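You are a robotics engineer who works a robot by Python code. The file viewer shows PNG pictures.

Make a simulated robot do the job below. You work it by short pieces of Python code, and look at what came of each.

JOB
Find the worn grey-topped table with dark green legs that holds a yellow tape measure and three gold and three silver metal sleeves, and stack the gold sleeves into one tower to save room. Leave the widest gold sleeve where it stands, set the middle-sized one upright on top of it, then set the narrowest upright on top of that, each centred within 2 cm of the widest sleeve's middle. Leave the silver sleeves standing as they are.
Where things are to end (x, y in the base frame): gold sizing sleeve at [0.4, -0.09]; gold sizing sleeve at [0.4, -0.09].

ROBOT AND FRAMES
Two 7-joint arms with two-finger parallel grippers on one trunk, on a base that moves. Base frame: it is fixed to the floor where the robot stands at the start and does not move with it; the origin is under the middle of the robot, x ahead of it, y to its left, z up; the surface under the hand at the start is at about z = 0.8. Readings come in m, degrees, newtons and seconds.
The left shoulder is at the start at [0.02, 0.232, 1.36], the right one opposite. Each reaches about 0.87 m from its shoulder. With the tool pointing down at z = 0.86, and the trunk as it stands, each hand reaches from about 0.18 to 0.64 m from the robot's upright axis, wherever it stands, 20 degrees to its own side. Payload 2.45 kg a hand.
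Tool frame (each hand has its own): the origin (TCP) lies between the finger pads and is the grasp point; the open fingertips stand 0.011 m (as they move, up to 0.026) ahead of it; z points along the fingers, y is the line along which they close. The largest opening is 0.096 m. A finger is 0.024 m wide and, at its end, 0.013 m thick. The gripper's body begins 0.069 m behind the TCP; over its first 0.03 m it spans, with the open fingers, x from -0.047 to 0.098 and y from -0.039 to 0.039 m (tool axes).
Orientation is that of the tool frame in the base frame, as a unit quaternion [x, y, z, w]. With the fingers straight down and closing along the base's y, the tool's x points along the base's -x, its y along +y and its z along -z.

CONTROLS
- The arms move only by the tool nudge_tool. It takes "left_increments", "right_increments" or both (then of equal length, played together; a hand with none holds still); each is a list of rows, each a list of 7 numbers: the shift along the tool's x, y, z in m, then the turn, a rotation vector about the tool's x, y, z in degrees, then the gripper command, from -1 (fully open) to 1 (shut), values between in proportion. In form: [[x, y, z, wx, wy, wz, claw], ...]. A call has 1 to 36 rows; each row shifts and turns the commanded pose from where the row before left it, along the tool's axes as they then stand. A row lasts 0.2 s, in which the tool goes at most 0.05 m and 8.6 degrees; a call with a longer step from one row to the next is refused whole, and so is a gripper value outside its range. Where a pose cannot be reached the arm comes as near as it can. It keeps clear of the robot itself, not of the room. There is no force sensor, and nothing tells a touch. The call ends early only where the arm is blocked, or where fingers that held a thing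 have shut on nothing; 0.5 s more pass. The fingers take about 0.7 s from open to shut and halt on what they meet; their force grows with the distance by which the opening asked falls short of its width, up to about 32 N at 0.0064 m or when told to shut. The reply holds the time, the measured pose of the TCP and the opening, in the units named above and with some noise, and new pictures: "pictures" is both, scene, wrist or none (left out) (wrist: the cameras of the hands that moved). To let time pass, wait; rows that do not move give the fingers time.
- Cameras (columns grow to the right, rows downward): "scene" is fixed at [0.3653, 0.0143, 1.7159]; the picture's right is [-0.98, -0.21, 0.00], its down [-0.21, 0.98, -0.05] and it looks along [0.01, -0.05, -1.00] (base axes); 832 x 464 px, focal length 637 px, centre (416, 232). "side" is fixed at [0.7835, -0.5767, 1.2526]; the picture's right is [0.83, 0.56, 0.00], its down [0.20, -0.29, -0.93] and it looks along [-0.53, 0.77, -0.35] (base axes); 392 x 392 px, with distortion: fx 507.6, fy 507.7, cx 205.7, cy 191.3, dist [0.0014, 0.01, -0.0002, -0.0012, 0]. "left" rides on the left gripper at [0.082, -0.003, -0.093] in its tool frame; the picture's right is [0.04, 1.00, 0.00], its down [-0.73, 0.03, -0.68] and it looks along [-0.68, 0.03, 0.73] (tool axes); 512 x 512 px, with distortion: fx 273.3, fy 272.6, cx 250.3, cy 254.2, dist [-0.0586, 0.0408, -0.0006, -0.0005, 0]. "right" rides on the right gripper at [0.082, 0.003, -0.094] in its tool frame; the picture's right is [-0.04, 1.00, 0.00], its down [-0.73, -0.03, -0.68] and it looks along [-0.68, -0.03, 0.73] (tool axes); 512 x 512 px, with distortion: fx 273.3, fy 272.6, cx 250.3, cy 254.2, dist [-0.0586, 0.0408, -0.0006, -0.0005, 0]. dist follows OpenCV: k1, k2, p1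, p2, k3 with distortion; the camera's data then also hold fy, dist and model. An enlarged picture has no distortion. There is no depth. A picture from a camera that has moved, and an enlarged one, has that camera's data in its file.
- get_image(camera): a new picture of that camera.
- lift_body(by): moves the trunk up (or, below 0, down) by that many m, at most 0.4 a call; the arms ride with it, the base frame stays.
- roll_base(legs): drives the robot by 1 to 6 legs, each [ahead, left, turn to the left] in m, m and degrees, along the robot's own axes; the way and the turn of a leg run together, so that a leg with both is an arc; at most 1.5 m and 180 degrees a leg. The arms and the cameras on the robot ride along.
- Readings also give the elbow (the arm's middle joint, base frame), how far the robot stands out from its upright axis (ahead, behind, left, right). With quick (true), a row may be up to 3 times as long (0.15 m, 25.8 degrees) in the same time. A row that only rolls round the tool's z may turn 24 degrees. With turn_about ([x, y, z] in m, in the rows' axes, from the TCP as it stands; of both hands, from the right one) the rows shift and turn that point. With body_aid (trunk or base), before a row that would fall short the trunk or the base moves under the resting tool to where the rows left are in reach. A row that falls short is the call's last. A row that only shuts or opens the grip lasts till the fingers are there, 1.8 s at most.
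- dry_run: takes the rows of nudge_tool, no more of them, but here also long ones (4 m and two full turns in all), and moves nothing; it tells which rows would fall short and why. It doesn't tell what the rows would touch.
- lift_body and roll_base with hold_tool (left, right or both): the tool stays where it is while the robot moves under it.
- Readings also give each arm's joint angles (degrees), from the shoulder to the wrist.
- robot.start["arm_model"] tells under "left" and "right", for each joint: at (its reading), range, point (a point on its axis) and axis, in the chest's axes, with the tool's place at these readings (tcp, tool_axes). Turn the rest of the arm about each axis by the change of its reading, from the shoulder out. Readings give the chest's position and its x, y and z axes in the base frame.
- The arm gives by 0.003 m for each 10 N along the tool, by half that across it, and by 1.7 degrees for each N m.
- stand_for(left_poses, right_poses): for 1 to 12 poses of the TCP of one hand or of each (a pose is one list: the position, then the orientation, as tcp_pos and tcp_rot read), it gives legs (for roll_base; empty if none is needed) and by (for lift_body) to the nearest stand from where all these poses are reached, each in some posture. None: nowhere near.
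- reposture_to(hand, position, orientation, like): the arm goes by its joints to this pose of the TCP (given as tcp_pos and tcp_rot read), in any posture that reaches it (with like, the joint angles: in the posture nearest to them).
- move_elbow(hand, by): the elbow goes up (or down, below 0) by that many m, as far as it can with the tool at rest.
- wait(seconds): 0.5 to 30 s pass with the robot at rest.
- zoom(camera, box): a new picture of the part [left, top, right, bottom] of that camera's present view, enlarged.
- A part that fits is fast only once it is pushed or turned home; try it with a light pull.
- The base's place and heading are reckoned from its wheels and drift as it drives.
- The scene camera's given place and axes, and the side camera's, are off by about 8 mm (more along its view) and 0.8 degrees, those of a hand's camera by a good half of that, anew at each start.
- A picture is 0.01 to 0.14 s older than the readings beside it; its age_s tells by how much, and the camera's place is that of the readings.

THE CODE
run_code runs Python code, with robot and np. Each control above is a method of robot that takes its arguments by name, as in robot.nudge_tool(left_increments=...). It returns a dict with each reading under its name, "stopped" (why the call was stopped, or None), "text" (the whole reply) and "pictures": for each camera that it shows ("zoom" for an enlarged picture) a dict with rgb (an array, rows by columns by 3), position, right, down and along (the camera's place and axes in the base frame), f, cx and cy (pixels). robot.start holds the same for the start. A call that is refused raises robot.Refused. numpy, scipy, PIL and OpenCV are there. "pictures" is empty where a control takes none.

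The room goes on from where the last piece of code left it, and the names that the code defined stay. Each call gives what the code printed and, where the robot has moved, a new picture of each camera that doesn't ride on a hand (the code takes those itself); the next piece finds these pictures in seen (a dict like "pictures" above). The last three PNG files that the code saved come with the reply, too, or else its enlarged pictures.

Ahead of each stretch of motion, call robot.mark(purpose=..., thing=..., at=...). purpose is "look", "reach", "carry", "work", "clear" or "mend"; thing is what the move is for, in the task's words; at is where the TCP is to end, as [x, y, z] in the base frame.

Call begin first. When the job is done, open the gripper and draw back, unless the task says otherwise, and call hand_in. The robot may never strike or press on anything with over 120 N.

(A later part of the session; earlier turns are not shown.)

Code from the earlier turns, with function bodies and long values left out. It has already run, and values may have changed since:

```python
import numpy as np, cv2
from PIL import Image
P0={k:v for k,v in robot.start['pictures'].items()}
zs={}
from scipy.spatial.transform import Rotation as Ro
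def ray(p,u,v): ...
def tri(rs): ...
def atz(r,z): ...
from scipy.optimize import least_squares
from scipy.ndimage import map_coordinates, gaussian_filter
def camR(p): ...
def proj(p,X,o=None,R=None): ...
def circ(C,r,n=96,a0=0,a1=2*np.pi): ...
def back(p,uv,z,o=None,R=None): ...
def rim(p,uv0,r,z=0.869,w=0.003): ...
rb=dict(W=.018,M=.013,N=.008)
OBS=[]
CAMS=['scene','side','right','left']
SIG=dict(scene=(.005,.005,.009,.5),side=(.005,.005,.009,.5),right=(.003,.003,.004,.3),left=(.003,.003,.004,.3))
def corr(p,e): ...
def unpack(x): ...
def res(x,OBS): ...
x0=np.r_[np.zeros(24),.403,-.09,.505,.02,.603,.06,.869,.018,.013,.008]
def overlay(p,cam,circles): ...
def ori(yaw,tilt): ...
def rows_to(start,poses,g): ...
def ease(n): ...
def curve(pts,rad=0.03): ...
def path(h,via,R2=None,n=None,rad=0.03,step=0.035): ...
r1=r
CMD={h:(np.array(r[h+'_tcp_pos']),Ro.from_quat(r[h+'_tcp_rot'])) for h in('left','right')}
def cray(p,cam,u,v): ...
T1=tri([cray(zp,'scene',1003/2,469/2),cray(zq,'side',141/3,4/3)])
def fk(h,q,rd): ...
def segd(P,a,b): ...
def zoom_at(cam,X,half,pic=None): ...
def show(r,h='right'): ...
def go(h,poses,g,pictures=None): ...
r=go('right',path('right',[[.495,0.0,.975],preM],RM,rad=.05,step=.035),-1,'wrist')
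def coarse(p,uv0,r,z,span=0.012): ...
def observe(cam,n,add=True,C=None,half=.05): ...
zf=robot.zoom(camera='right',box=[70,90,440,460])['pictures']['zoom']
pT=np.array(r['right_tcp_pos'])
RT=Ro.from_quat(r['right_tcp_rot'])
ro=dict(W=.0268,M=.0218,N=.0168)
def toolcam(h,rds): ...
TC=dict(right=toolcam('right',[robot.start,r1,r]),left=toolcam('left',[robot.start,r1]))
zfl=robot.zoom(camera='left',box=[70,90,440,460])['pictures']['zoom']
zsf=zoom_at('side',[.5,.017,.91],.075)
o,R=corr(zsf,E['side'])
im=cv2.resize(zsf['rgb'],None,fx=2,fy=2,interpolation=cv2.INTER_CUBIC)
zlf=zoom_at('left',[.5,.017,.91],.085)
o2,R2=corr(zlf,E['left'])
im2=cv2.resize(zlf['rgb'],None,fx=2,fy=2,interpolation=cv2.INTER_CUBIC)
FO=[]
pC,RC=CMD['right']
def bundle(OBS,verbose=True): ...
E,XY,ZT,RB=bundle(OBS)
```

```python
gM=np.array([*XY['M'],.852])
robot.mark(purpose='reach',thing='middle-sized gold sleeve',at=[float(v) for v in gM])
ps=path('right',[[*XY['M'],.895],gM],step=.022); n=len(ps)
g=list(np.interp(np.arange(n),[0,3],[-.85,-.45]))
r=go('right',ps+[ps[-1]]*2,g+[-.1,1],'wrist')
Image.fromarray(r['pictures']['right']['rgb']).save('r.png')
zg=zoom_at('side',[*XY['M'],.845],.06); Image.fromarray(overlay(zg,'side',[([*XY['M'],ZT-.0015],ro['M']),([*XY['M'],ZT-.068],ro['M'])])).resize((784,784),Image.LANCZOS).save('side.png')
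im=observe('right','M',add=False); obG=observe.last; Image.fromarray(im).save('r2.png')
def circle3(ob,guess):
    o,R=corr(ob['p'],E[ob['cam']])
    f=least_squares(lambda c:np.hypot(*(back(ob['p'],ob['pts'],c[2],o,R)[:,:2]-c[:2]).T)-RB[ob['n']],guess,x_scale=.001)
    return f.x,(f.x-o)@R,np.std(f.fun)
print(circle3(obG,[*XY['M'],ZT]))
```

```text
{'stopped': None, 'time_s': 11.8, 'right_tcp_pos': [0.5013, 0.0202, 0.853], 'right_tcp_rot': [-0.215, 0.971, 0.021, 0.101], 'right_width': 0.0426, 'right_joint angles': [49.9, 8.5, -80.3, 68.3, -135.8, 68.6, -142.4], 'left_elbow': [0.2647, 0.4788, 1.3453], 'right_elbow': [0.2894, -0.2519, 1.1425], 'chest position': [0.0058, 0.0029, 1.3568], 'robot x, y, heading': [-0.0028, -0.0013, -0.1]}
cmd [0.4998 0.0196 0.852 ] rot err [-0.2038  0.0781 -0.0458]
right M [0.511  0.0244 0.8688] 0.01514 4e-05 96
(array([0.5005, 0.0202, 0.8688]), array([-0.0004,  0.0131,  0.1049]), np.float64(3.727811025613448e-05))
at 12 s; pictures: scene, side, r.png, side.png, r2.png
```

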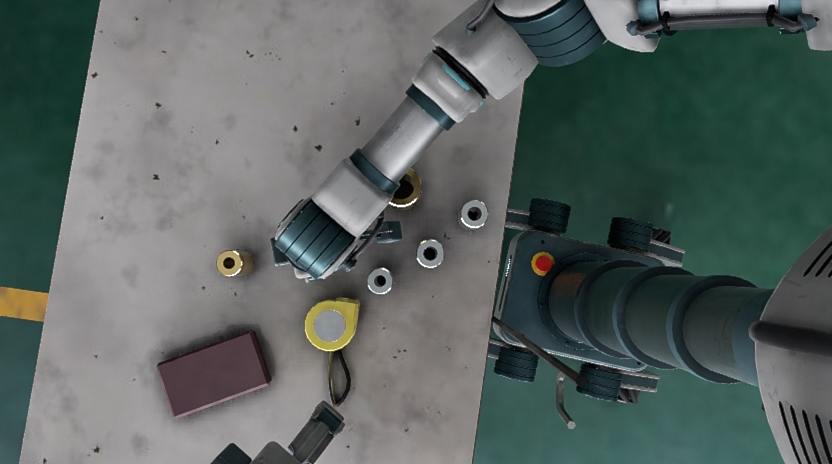

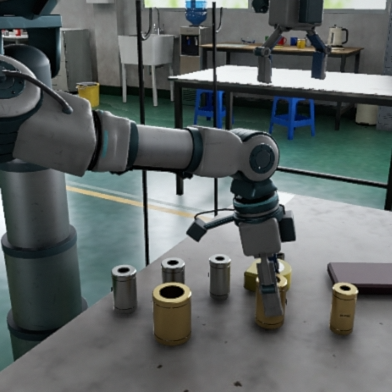

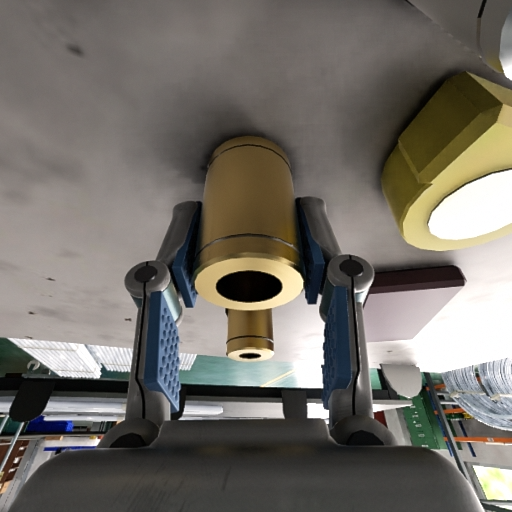

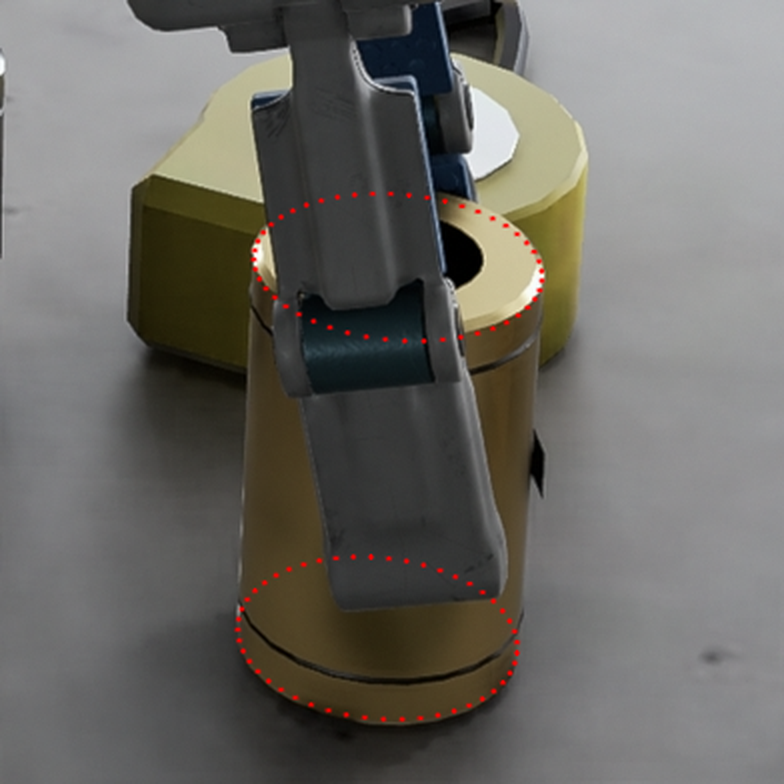

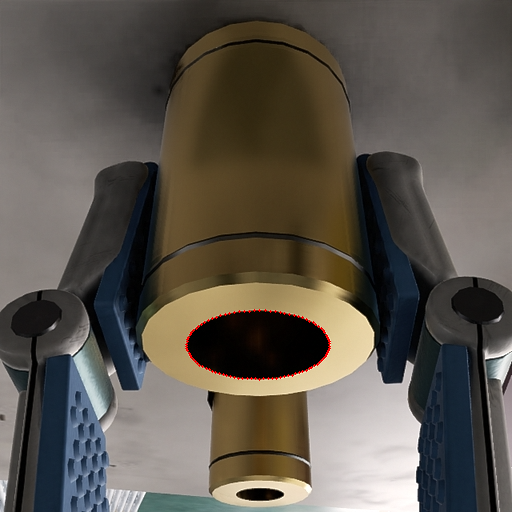

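```python
HS=0.0698
tM=np.array([*XY['W'],gM[2]+HS])
robot.mark(purpose='carry',thing='middle-sized gold sleeve',at=[float(v) for v in tM])
r=go('right',path('right',[[*XY['M'],.955],[*XY['W'],.955],tM+[0,0,.011]],rad=.035,step=.028),1,'wrist')
def check(n,ztop,zlow):
    im=observe('right',n,add=False,C=[*XY['W'],ztop],half=.06); ob=observe.last; print(circle3(ob,[*XY['W'],ztop]))
    cs=[([*XY['W'],ztop-.0015],ro[n]),([*XY['W'],ztop-.068],ro[n]),([*XY['W'],ZT-.0015],ro['W'])]
    a=zoom_at('side',[*XY['W'],zlow+.02],.065); b=zoom_at('left',[*XY['W'],zlow+.01],.07); c=zoom_at('right',[*XY['W'],zlow],.05)
    Image.fromarray(overlay(a,'side',cs)).resize((980,980),Image.LANCZOS).save('side.png')
    Image.fromarray(overlay(b,'left',cs)).resize((1024,1024),Image.LANCZOS).save('l.png')
    Image.fromarray(np.hstack([im,overlay(c,'right',cs)])).resize((1536,768),Image.LANCZOS).save('r.png')
    return a,b,c,ob
ck=check('M',ZT+HS+.011,ZT)
```

```text
time_s: 14.1
left_tcp_pos: [0.43, 0.201, 1.1398]
left_tcp_rot: [0.242, 0.97, -0.002, 0.002]
left_width: 0.0959
left_joint angles: [87.2, 50.0, -88.3, 115.0, -92.2, 89.9, -143.1]
left_elbow: [0.2617, 0.4772, 1.3476]
right_tcp_pos: [0.4367, -0.0492, 0.956]
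right_tcp_rot: [-0.216, 0.97, 0.022, 0.106]
right_width: 0.0
right_joint angles: [51.8, 27.3, -77.6, 104.6, -133.6, 83.7, -131.7]
right_elbow: [0.2726, -0.3638, 1.1649]
right joints allow a turn about the tool's z of: [330.0, -70.0]
trunk travel left (down, up): [-0.526, 0.041]
robot x, y, heading: [-0.0028, -0.0013, -0.1]
stands out: [0.48, 0.279, 0.542, 0.43]
chest position: [0.0042, -0.0011, 1.3575]
chest axes: [[1.0, 0.0002, -0.0044], [-0.0002, 1.0, -0.0003], [0.0044, 0.0003, 1.0]]
stopped in row 10 (right hand): the held thing left the tool; the commanded pose is now the measured one
{'stopped': 'stopped in row 10 (right hand): the held thing left the tool; the commanded pose is now the measured one', 'time_s': 14.1, 'right_tcp_pos': [0.4367, -0.0492, 0.956], 'right_tcp_rot': [-0.216, 0.97, 0.022, 0.106], 'right_width': 0.0, 'right_joint angles': [51.8, 27.3, -77.6, 104.6, -133.6, 83.7, -131.7], 'left_elbow': [0.2617, 0.4772, 1.3476], 'right_elbow': [0.2726, -0.3638, 1.1649], 'chest position': [0.0042, -0.0011, 1.3575], 'robot x, y, heading': [-0.0028, -0.0013, -0.1]}
cmd [ 0.4367 -0.0492  0.956 ] rot err [0. 0. 0.]
right M [ 0.4042 -0.0927  0.9496] 0.01251 0.0002 44
(array([ 0.4107, -0.0903,  0.9386]), array([-0.0278, -0.0359,  0.0923]), np.float64(0.0002013442518379075))
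at 15 s; pictures: scene, side, side.png, l.png, r.png
```

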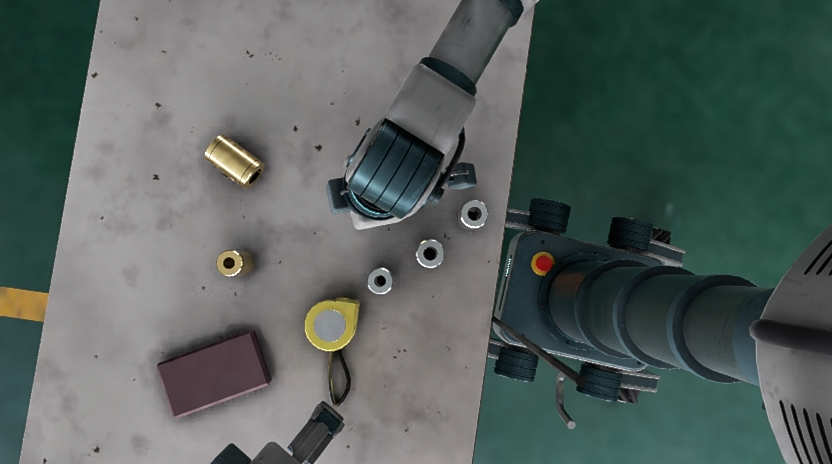

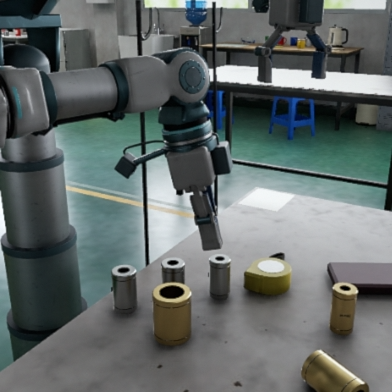

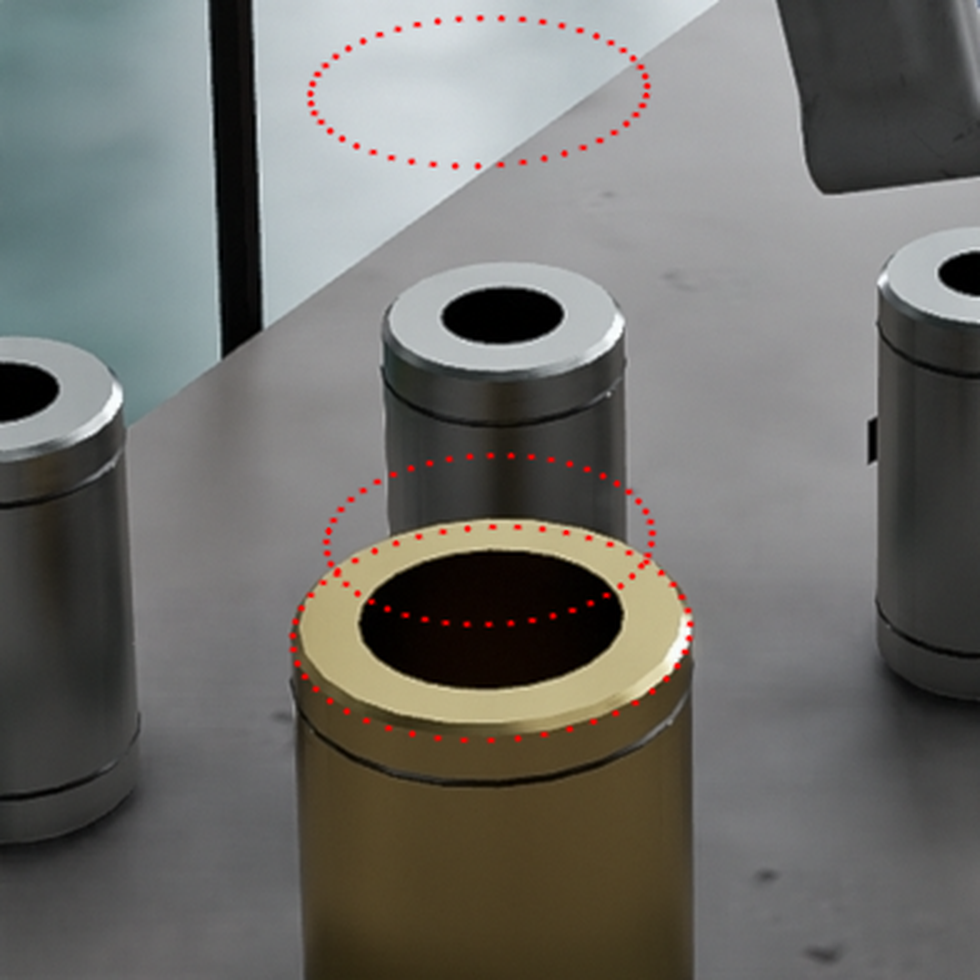

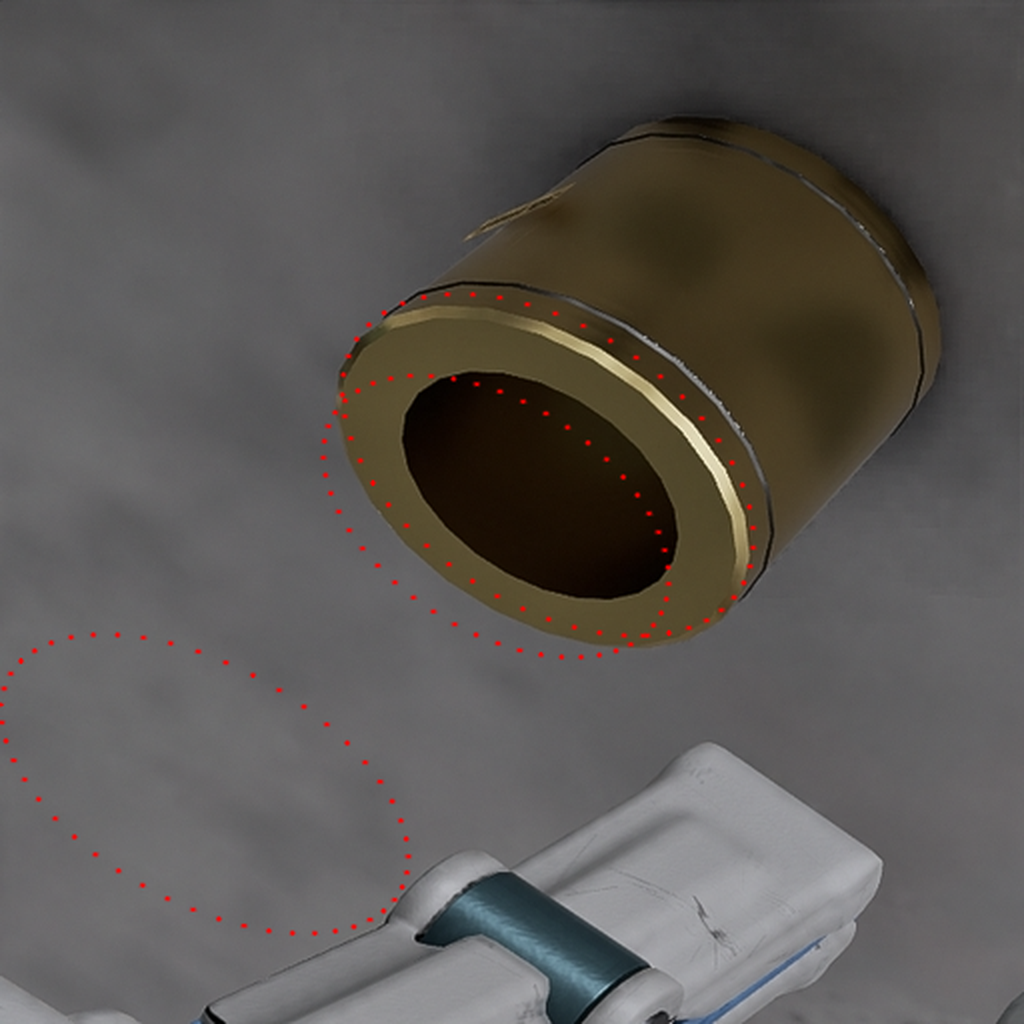

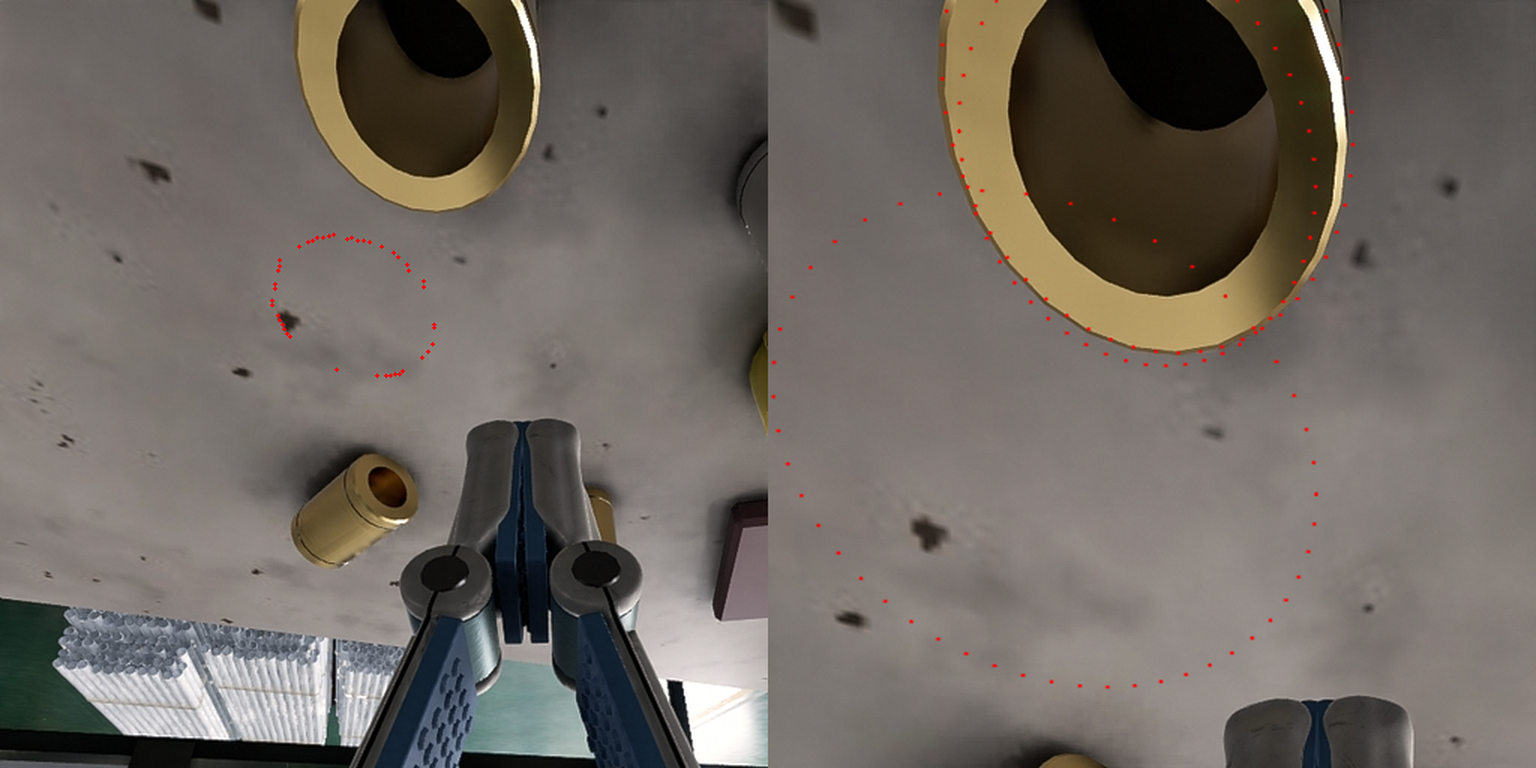

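```python
Cg=[.64,-.08,.821]
a=zoom_at('scene',Cg,.05); b=zoom_at('right',Cg,.06); c=zoom_at('left',Cg,.06); d=zoom_at('side',Cg,.06)
LY=dict(scene=a,right=b,left=c,side=d)
Image.fromarray(a['rgb']).save('top.png'); Image.fromarray(np.hstack([b['rgb'],c['rgb']])).save('r.png')
zc=robot.zoom(camera='side',box=[100,110,250,260])['pictures']['zoom']
im=cv2.resize(zc['rgb'],None,fx=2,fy=2,interpolation=cv2.INTER_CUBIC); o,R=corr(zc,E['side']); pC,RC=CMD['right']
for x in np.arange(-.06,.141,.02):
    for z in np.arange(-.14,.021,.02):
        u,v=proj(zc,pC+RC.apply([x,0,z]),o,R)[0]; cv2.circle(im,(int(2*u),int(2*v)),2,(255,0,0) if abs(x)>1e-6 and abs(z)>1e-6 else (0,255,0),-1)
Image.fromarray(np.hstack([im,cv2.resize(d['rgb'],None,fx=2,fy=2)])).save('side.png')
```

```text
at 15 s; pictures: top.png, r.png, side.png
```

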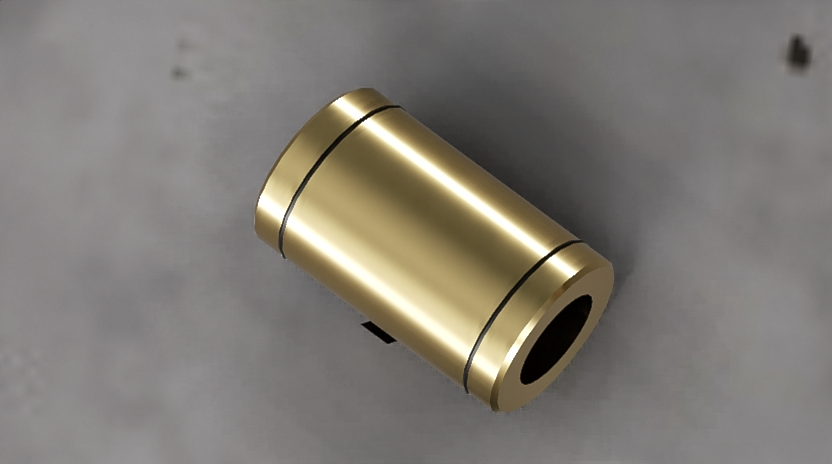

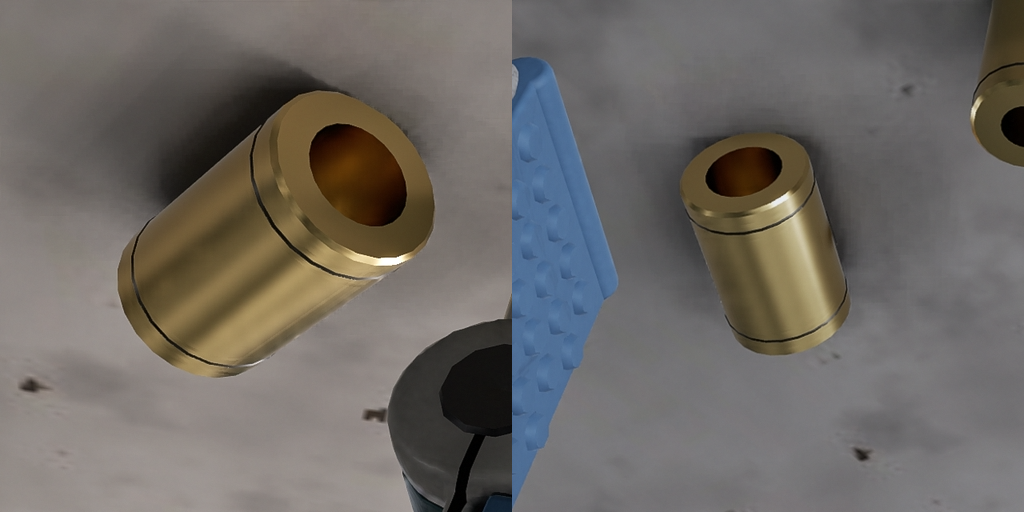

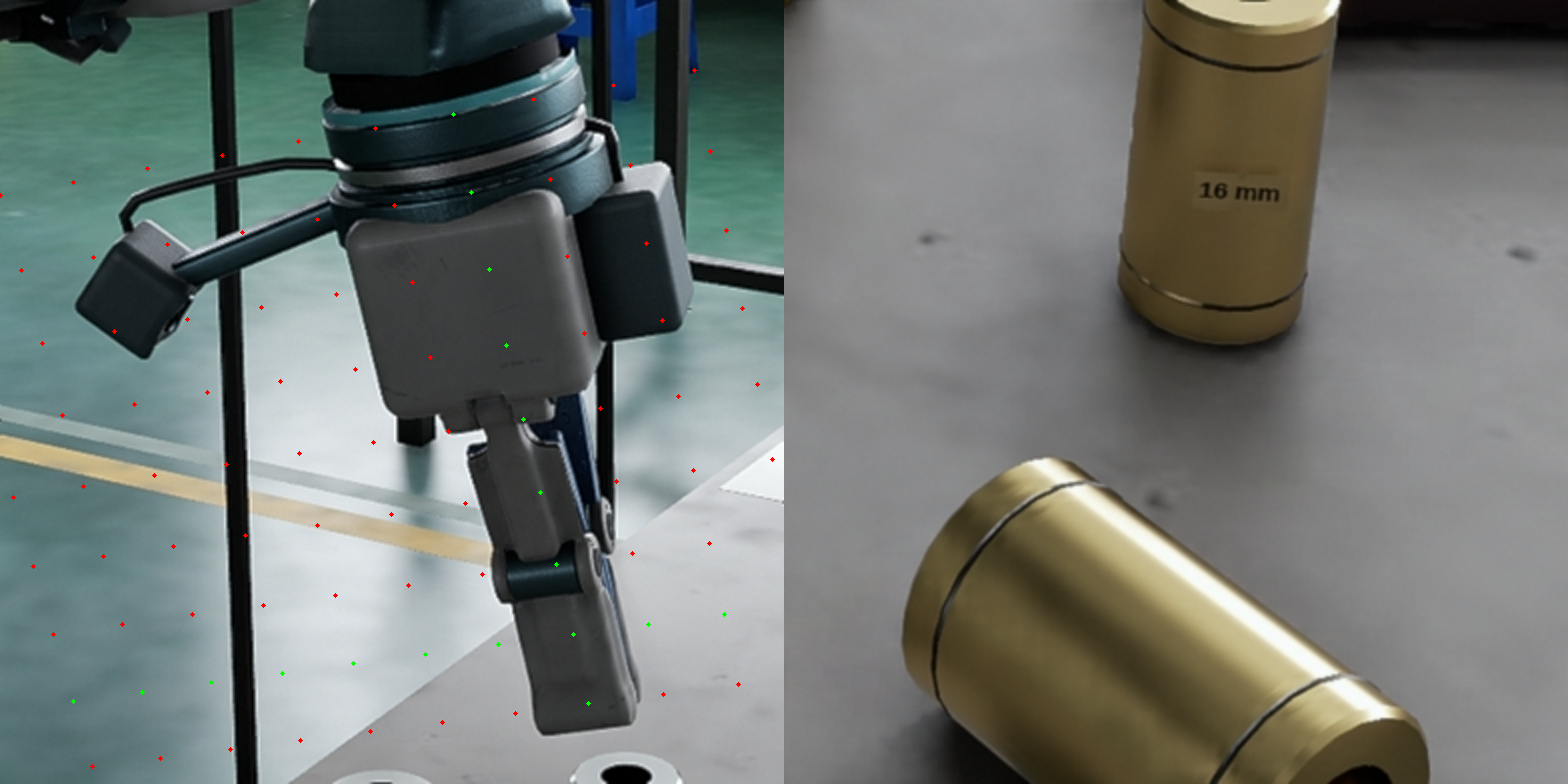

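```python
nearC=tri([cray(LY['scene'],'scene',556.5,339),cray(LY['right'],'right',358,175),cray(LY['left'],'left',744-512,173)]); print(nearC)
def ring(C,ax,r,n=64):
    ax=ax/np.linalg.norm(ax); u=np.cross(ax,[0.3,0.2,1.0] if abs(ax[2])<.8 else [1,0,0]); u/=np.linalg.norm(u); v=np.cross(ax,u)
    a=np.linspace(0,2*np.pi,n,endpoint=False); N=np.outer(np.cos(a),u)+np.outer(np.sin(a),v); return C+r*N,N
def axv(az,el): az,el=np.radians([az,el]); return np.array([np.cos(az)*np.cos(el),np.sin(az)*np.cos(el),np.sin(el)])
GZ=0.0268
def cyl_overlay(p,cam,C,ax,n,scale=2):
    im=cv2.resize(p['rgb'],None,fx=scale,fy=scale,interpolation=cv2.INTER_CUBIC); o,R=corr(p,E[cam])
    for s,rr,vis in((HS/2,RB[n],'e'),(-HS/2,RB[n],'e'),(GZ,ro[n],'s'),(-GZ,ro[n],'s'),(HS/2-.0015,ro[n],'s'),(-HS/2+.0015,ro[n],'s')):
        X,N=ring(C+s*ax,ax,rr)
        m=((o-X)*N).sum(1)>0 if vis=='s' else ((o-X)@ax*np.sign(s)>0)
        if m.any():
            for u,v in proj(p,X[m],o,R): cv2.circle(im,(int(scale*u),int(scale*v)),2,(255,0,0),-1)
    return im
def cyl_fit(views,C,ax,n,ws=(.004,.0025,.0015,.001)):
    C=np.array(C,float); ax=np.array(ax,float)
    for w in ws:
        obs=[]
        for cam,p in views:
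            o,R=corr(p,E[cam]); g=np.log(p['rgb'].astype(float)[:,:,:2].mean(2)+20); g=gaussian_filter(g,.8); H,W=g.shape
            for s,rr,kind in((HS/2,RB[n],'e'),(-HS/2,RB[n],'e'),(GZ,ro[n],'s'),(-GZ,ro[n],'s')):
                X,N=ring(C+s*ax,ax,rr,72)
                for x,nn in zip(X,N):
                    vd=(o-x)/np.linalg.norm(o-x)
                    if (vd@nn if kind=='s' else vd@ax*np.sign(s))<.25: continue
                    t=np.linspace(-w,w,41); dr=ax if kind=='s' else nn
                    def samp(off): 
                        uv=proj(p,x+np.outer(t+off,dr),o,R); return uv,map_coordinates(g,(uv-.5).T[::-1],order=1,mode='nearest')
                    uv,v=samp(0)
                    if uv.min()<2 or uv[:,0].max()>W-3 or uv[:,1].max()>H-3: continue
                    sc=np.minimum(samp(.0009)[1],samp(-.0009)[1])-v if kind=='s' else samp(.0003)[1]-samp(-.0003)[1]
                    i=np.argmax(sc)
                    if sc[i]>.2: obs.append((o,R@np.array([(uv[i,0]-p['cx'])/p['f'],(uv[i,1]-p['cy'])/p['f'],1]),x-C,np.cross(ax,nn)))
        O,D,Xr,T=[np.array(k) for k in zip(*obs)]
        def rs(q):
            Q=Ro.from_rotvec(q[3:]); nrm=np.cross(D,Q.apply(T)); nrm/=np.linalg.norm(nrm,axis=1)[:,None]
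            return np.r_[((C+q[:3]+Q.apply(Xr)-O)*nrm).sum(1),q[3:]@ax*.1]
        f=least_squares(rs,np.zeros(6),loss='cauchy',f_scale=max(w/4,.0003),x_scale=.001)
        C=C+f.x[:3]; ax=Ro.from_rotvec(f.x[3:]).apply(ax)
    print([v[0] for v in views],n,'C',C,'ax',ax,'n',len(O),'med',round(np.median(np.abs(f.fun)),5)); return C,ax
axL=axv(-23,0); CL=nearC[0]+axL*HS/2
for cam in('scene','right','left'): cyl_fit([(cam,LY[cam])],CL,axL,'M')
CL,axL=cyl_fit([(c,LY[c]) for c in CAMS],CL,axL,'M'); print(np.degrees(np.arctan2(axL[1],axL[0])))
Image.fromarray(np.hstack([cyl_overlay(LY[c],c,CL,axL,'M') for c in('right','left')])).save('r.png')
Image.fromarray(zoom_at('left',CL,.02)['rgb'][150:330,240:400]).resize((960,1080),Image.BICUBIC).save('l.png')
```

```text
(array([ 0.6031, -0.0633,  0.82  ]), [np.float64(0.0007320909040662408), np.float64(0.0008101715394288297), np.float64(0.001166905521022985)])
['scene'] M C [ 0.6355 -0.0766  0.8174] ax [ 0.9175 -0.3976 -0.0064] n 130 med 0.00012
['right'] M C [ 0.635  -0.0771  0.8188] ax [ 0.9189 -0.3943 -0.0068] n 113 med 5e-05
['left'] M C [ 0.6354 -0.077   0.8208] ax [ 0.917  -0.3988 -0.0062] n 113 med 0.0001
['scene', 'side', 'right', 'left'] M C [ 0.6351 -0.0763  0.8196] ax [ 0.9257 -0.3782  0.0079] n 336 med 0.00023
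-22.220616458258405
at 15 s; pictures: l.png
```

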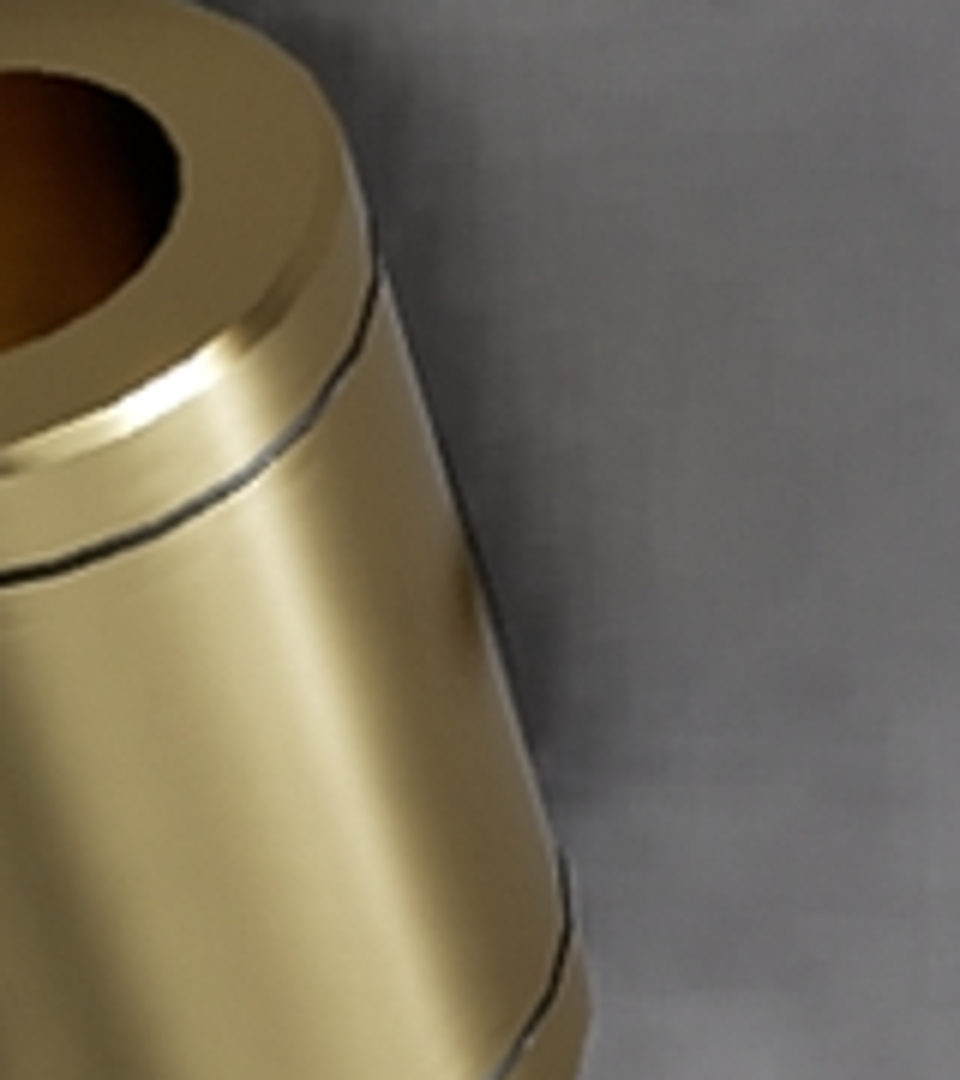

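```python
azL=-23.3; axL=axv(azL,0); CL=np.array([.6352,-.0768,.8205])
def grasp_lying(C,az,t,ahead=.009):
    R=ori(az,t); return C-R.apply([0,0,ahead]),R
for t in (25,30,35,40):
    g,R=grasp_lying(CL,azL,t); R2=ori(-90,t-90)
    ps=[(g+[-.015,.006,.06],R),(g,R),(g+[0,0,.05],R),([.54,-.12,.9],ori(-55,t-45)),([.4,-.089,.93],R2),([.4,-.089,.905],R2)]
    print(t,g,robot.dry_run(right_increments=rows_to(CMD['right'],ps,-1))['text'])
    print(robot.stand_for(right_poses=[[*map(float,g),*map(float,R.as_quat())]])['text'])
```

```text
25 [ 0.6317 -0.0753  0.8287] every row is in reach
legs: [[0.075, 0.075, 0.0]]
by: -0.1
30 [ 0.6311 -0.075   0.8283] every row is in reach
legs: []
by: -0.3
35 [ 0.6305 -0.0748  0.8279] every row is in reach
legs: []
by: -0.3
40 [ 0.6299 -0.0745  0.8274] every row is in reach
legs: []
by: -0.3
at 15 s; pictures: scene, side
```

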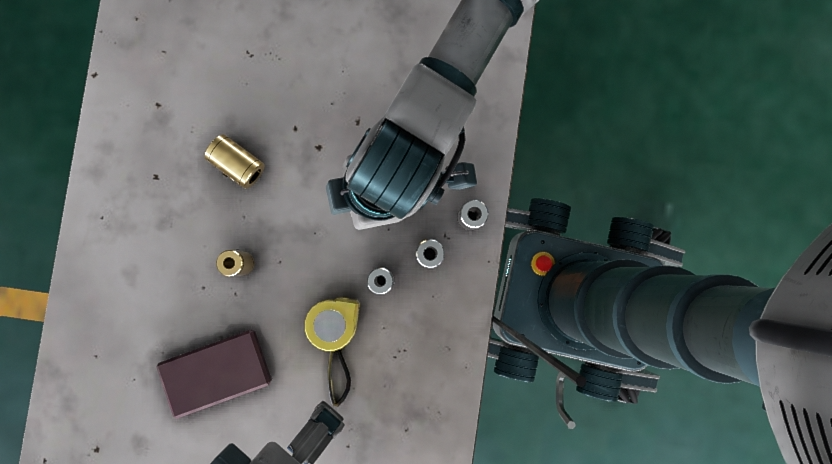

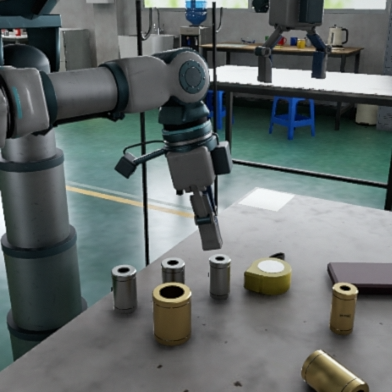

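```python
oS,RS=corr(P0['scene'],E['scene'])
SIL=[back(P0['scene'],np.array([uv],float),.859,oS,RS)[0] for uv in((474.5,214),(430.5,253.5),(380,281))]; TAPE=back(P0['scene'],np.array([(331,325.)]),.835,oS,RS)[0]; print(SIL,TAPE)
def obstacles(tower=ZT,withN=True):
    ob=[('W',XY['W'],.027,tower),('tape',TAPE[:2],.05,.84),('post',T1[0][:2],.04,1.26)]+[('S%d'%i,s[:2],.02,.862) for i,s in enumerate(SIL)]
    return ob+([('N',XY['N'],.017,ZT)] if withN else [])
def box(x,y,z,s=.01): return np.array(np.meshgrid(*[np.linspace(a,b,int(abs(b-a)/s)+2) for a,b in(x,y,z)])).reshape(3,-1).T
def hand_pts(w):
    return dict(fing=np.vstack([box((-.013,.013),(s*w/2,s*(w/2+.02)),(-.06,.025 if w<.06 else .018)) for s in(-1,1)]),body=box((-.05,.03),(-.04,.04),(-.13,-.062)),cam=np.vstack([box((.075,.095),(-.022,.022),(-.11,-.072)),box((.09,.11),(-.022,.022),(-.115,-.08))]),wrist=box((-.055,.055),(-.055,.055),(-.26,-.13)))
def clear(ps,w,**kw):
    best={}
    for i,(p,R) in enumerate(ps):
        for part,P in hand_pts(w).items():
            X=np.array(p)+R.apply(P); c=[('table',X[:,2].min()-(ZT-HS))]
            for nm,xy,rr,zt_ in obstacles(**kw):
                c.append((nm,np.hypot(np.maximum(np.hypot(*(X[:,:2]-xy).T)-rr,0),np.maximum(X[:,2]-zt_,0)).min()))
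            for nm,d in c:
                if d<best.get(nm,(9,))[0]: best[nm]=(round(float(d),3),part,i)
    print(best); return min(v[0] for v in best.values())
gL,RL=grasp_lying(CL,azL,33); preL=gL+[-.01,.004,.055]
ps=path('right',[[.575,-.062,.935],preL],RL,rad=.05,step=.03); n=len(ps)
clear([(gL,RL)],.08); clear([(gL,RL)],.044)
if clear(ps,.096)>.015:
    robot.mark(purpose='mend',thing='fallen middle-sized gold sleeve',at=[float(v) for v in gL])
    r=go('right',ps,list(np.interp(np.arange(n),[0,5],[.7,-.65])),'wrist')
    Image.fromarray(r['pictures']['right']['rgb']).save('r.png')
    z_=zoom_at('right',CL,.055); C_,a_=cyl_fit([('right',z_)],CL,axL,'M'); print(np.degrees(np.arctan2(a_[1],a_[0])))
    Image.fromarray(cyl_overlay(z_,'right',C_,a_,'M')).save('r2.png')
```

```text
[array([ 0.2972, -0.0755,  0.859 ]), array([ 0.3425, -0.0114,  0.859 ]), array([0.3993, 0.0387, 0.859 ])] [0.4513 0.1117 0.835 ]
{'table': (0.007, 'fing', 0), 'W': (0.07, 'cam', 0), 'tape': (0.069, 'cam', 0), 'post': (0.191, 'wrist', 0), 'S0': (0.167, 'cam', 0), 'S1': (0.119, 'cam', 0), 'S2': (0.083, 'cam', 0), 'N': (0.048, 'fing', 0)}
{'table': (0.001, 'fing', 0), 'W': (0.07, 'cam', 0), 'tape': (0.069, 'cam', 0), 'post': (0.191, 'wrist', 0), 'S0': (0.167, 'cam', 0), 'S1': (0.119, 'cam', 0), 'S2': (0.083, 'cam', 0), 'N': (0.055, 'body', 0)}
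{'table': (0.062, 'fing', 10), 'W': (0.071, 'cam', 8), 'tape': (0.087, 'cam', 10), 'post': (0.092, 'wrist', 0), 'S0': (0.135, 'fing', 0), 'S1': (0.086, 'fing', 0), 'S2': (0.072, 'fing', 1), 'N': (0.048, 'fing', 7)}
{'stopped': None, 'time_s': 17.3, 'right_tcp_pos': [0.6206, -0.0699, 0.8833], 'right_tcp_rot': [0.195, 0.939, -0.06, 0.278], 'right_width': 0.0793, 'right_joint angles': [57.8, 7.0, -87.5, 55.7, -151.7, 66.8, -91.1], 'left_elbow': [0.2624, 0.4749, 1.3438], 'right_elbow': [0.3137, -0.2401, 1.1769], 'chest position': [0.0066, 0.0014, 1.3563], 'robot x, y, heading': [-0.0028, -0.0013, -0.1]}
cmd [ 0.6207 -0.0709  0.883 ] rot err [-0.2376  0.0652 -0.2357]
['right'] M C [ 0.635  -0.0771  0.8197] ax [ 0.9168 -0.3993 -0.0051] n 88 med 4e-05
-23.535640721103057
at 17 s; pictures: scene, side, r.png, r2.png
```

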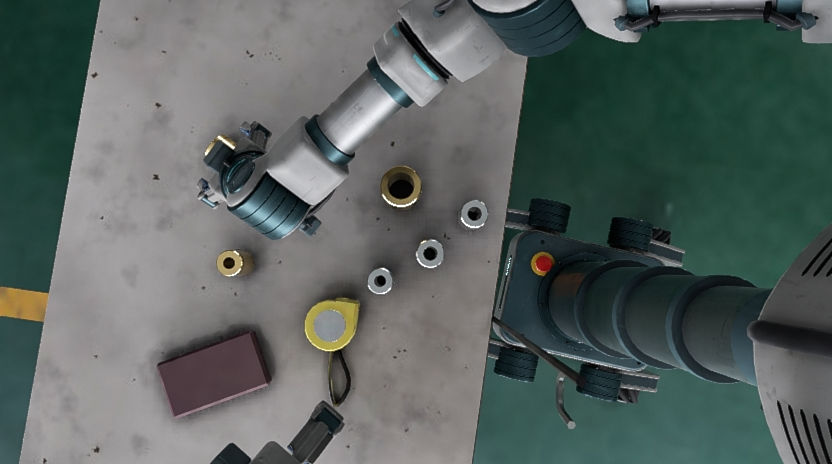

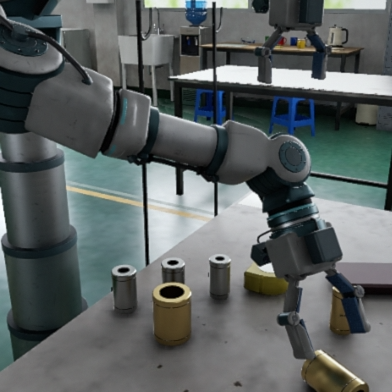

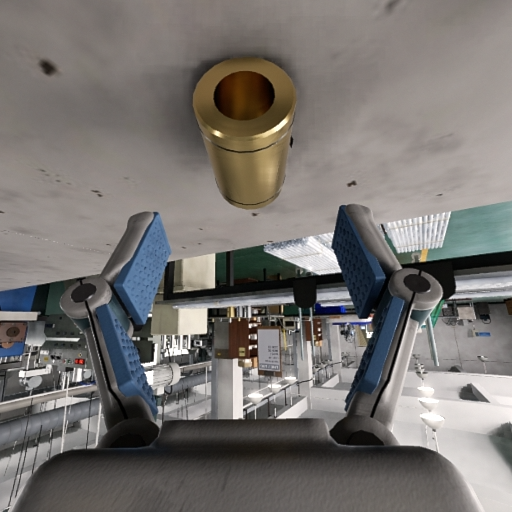

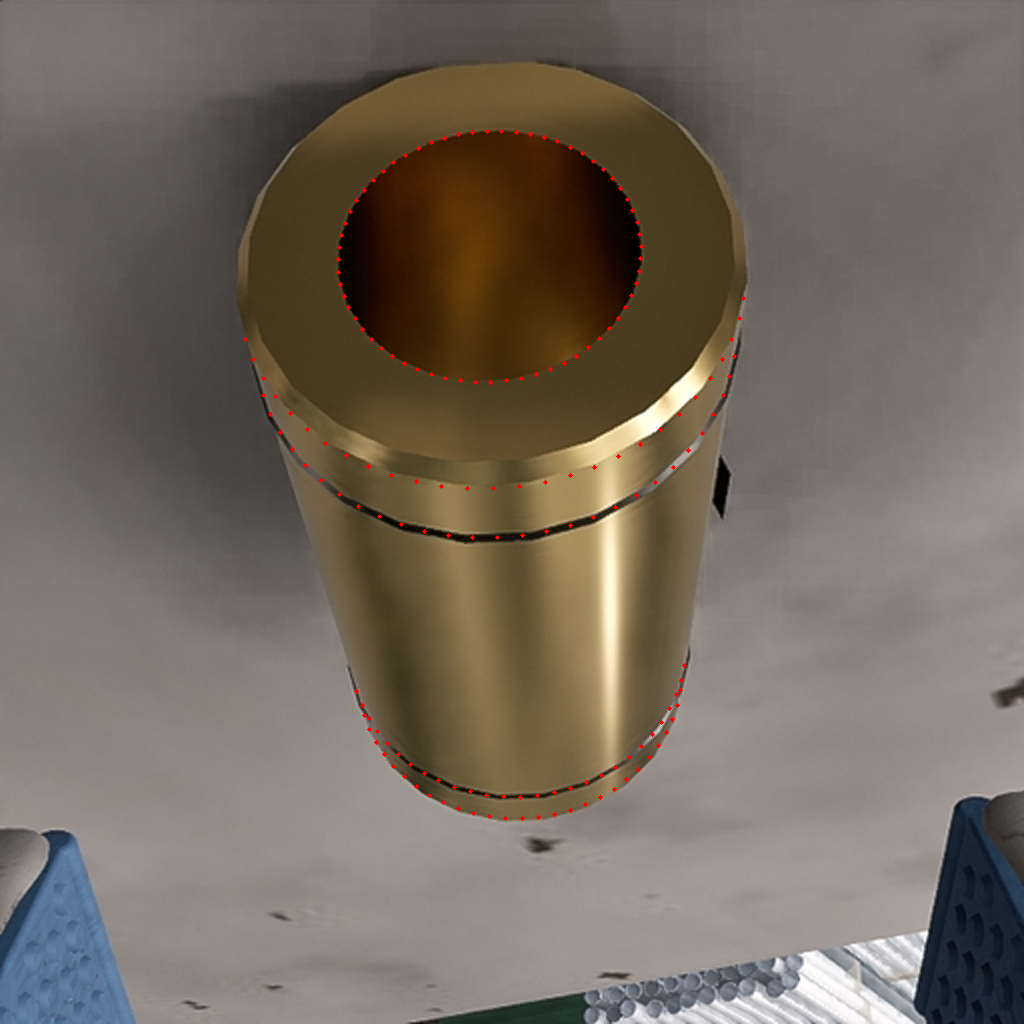

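```python
CL=np.array([.635,-.077,.8197]); azL=-23.4
gL,RL=grasp_lying(CL,azL,33,.0108)
ps=path('right',[gL+[0,0,.025],gL],step=.018); n=len(ps)
r=go('right',ps+[ps[-1]]*3,list(np.linspace(-.65,-.35,n))+[-.05,1,1],'wrist')
def inhand(n,C,ax,half=.055):
    z_=zoom_at('right',C,half); C_,a_=cyl_fit([('right',z_)],C,ax,n); o,R=corr(z_,E['right']); print('in camera',(C_-o)@R,a_@R)
    return C_,a_,cyl_overlay(z_,'right',C_,a_,n),z_
C1,a1,im1,_=inhand('M',CL,axL); ims=[im1]
if not r['stopped'] and .038<r['right_width']<.046:
    r=go('right',path('right',[gL+[0,0,.012]],n=4),1,'wrist')
    C2,a2,im2,_=inhand('M',C1+[0,0,.01],a1); ims.append(im2)
Image.fromarray(np.hstack(ims)).save('r2.png'); Image.fromarray(r['pictures']['right']['rgb']).save('r.png')
Image.fromarray(zoom_at('side',CL,.06)['rgb']).resize((784,784),Image.LANCZOS).save('side.png')
```

```text
{'stopped': None, 'time_s': 20.0, 'right_tcp_pos': [0.629, -0.074, 0.8271], 'right_tcp_rot': [0.192, 0.939, -0.058, 0.279], 'right_width': 0.0409, 'right_joint angles': [57.2, -1.3, -98.1, 35.5, -144.9, 52.4, -90.7], 'left_elbow': [0.2651, 0.4714, 1.3483], 'right_elbow': [0.3085, -0.1924, 1.1686], 'chest position': [0.0045, 0.0028, 1.3578], 'robot x, y, heading': [-0.0028, -0.0013, -0.1]}
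cmd [ 0.6296 -0.0747  0.8288] rot err [-0.1403 -0.0671  0.1574]
['right'] M C [ 0.6328 -0.0739  0.8267] ax [ 0.9162 -0.3568  0.1826] n 49 med 0.00011
in camera [ 0.0003 -0.0007  0.1186] [0.0713 0.413  0.9079]
{'stopped': None, 'time_s': 21.8, 'right_tcp_pos': [0.6277, -0.0745, 0.8407], 'right_tcp_rot': [0.192, 0.939, -0.058, 0.279], 'right_width': 0.0409, 'right_joint angles': [58.7, 1.4, -98.2, 41.7, -145.0, 55.6, -89.3], 'left_elbow': [0.2652, 0.4737, 1.3482], 'right_elbow': [0.3107, -0.213, 1.1782], 'chest position': [0.0067, 0.0017, 1.3587], 'robot x, y, heading': [-0.0028, -0.0013, -0.1]}
cmd [ 0.6296 -0.0747  0.8408] rot err [-0.1403 -0.0671  0.1574]
['right'] M C [ 0.6343 -0.0762  0.835 ] ax [ 0.9247 -0.3768  0.0551] n 45 med 5e-05
in camera [-0.0002 -0.0043  0.122 ] [0.054  0.2954 0.9538]
at 22 s; pictures: scene, side, r.png, side.png
```

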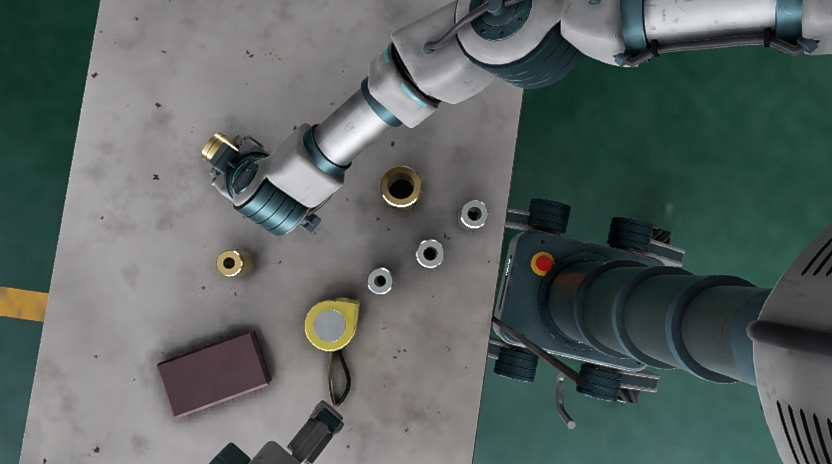

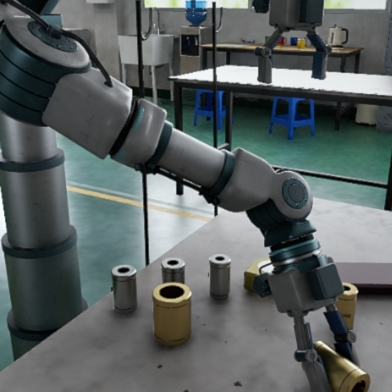

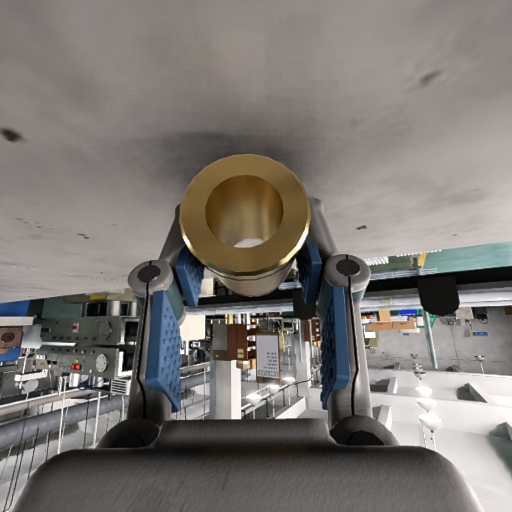

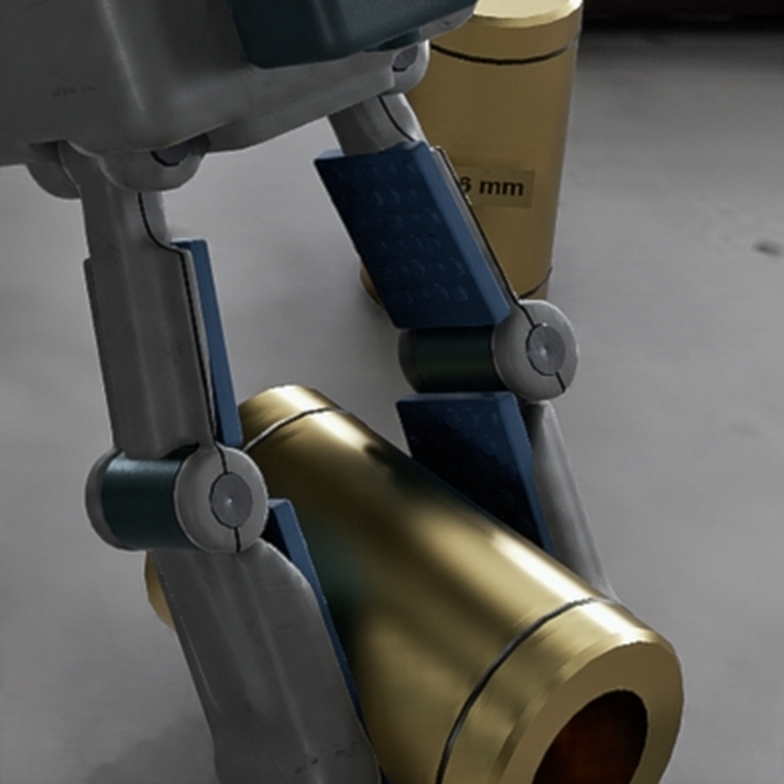

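```python
Image.fromarray(np.hstack(ims)).resize((1536,768),Image.LANCZOS).save('r2.png')
V={c:zoom_at(c,C2,.055) for c in CAMS}
for c in CAMS:
    try: cyl_fit([(c,V[c])],C2,a2,'M')
    except Exception as e: print(c,e)
C3,a3=cyl_fit(list(V.items()),C2,a2,'M')
Image.fromarray(cyl_overlay(V['side'],'side',C3,a3,'M')).save('side.png'); Image.fromarray(cyl_overlay(V['left'],'left',C3,a3,'M')).save('l.png')
```

```text
['scene'] M C [ 0.6252 -0.0734  0.8588] ax [ 0.936  -0.3511 -0.0249] n 39 med 0.00012
['side'] M C [ 0.6375 -0.0857  0.8405] ax [ 0.9266 -0.3755  0.0223] n 69 med 0.00013
['right'] M C [ 0.6329 -0.0756  0.8418] ax [ 0.8959 -0.3626  0.2567] n 47 med 0.00014
['left'] M C [ 0.6357 -0.078   0.8333] ax [ 0.9235 -0.3836  0.0013] n 79 med 5e-05
['scene', 'side', 'right', 'left'] M C [ 0.6351 -0.0766  0.8341] ax [ 0.9274 -0.3741 -0.0048] n 227 med 0.00019
at 22 s; pictures: r2.png, side.png, l.png
```

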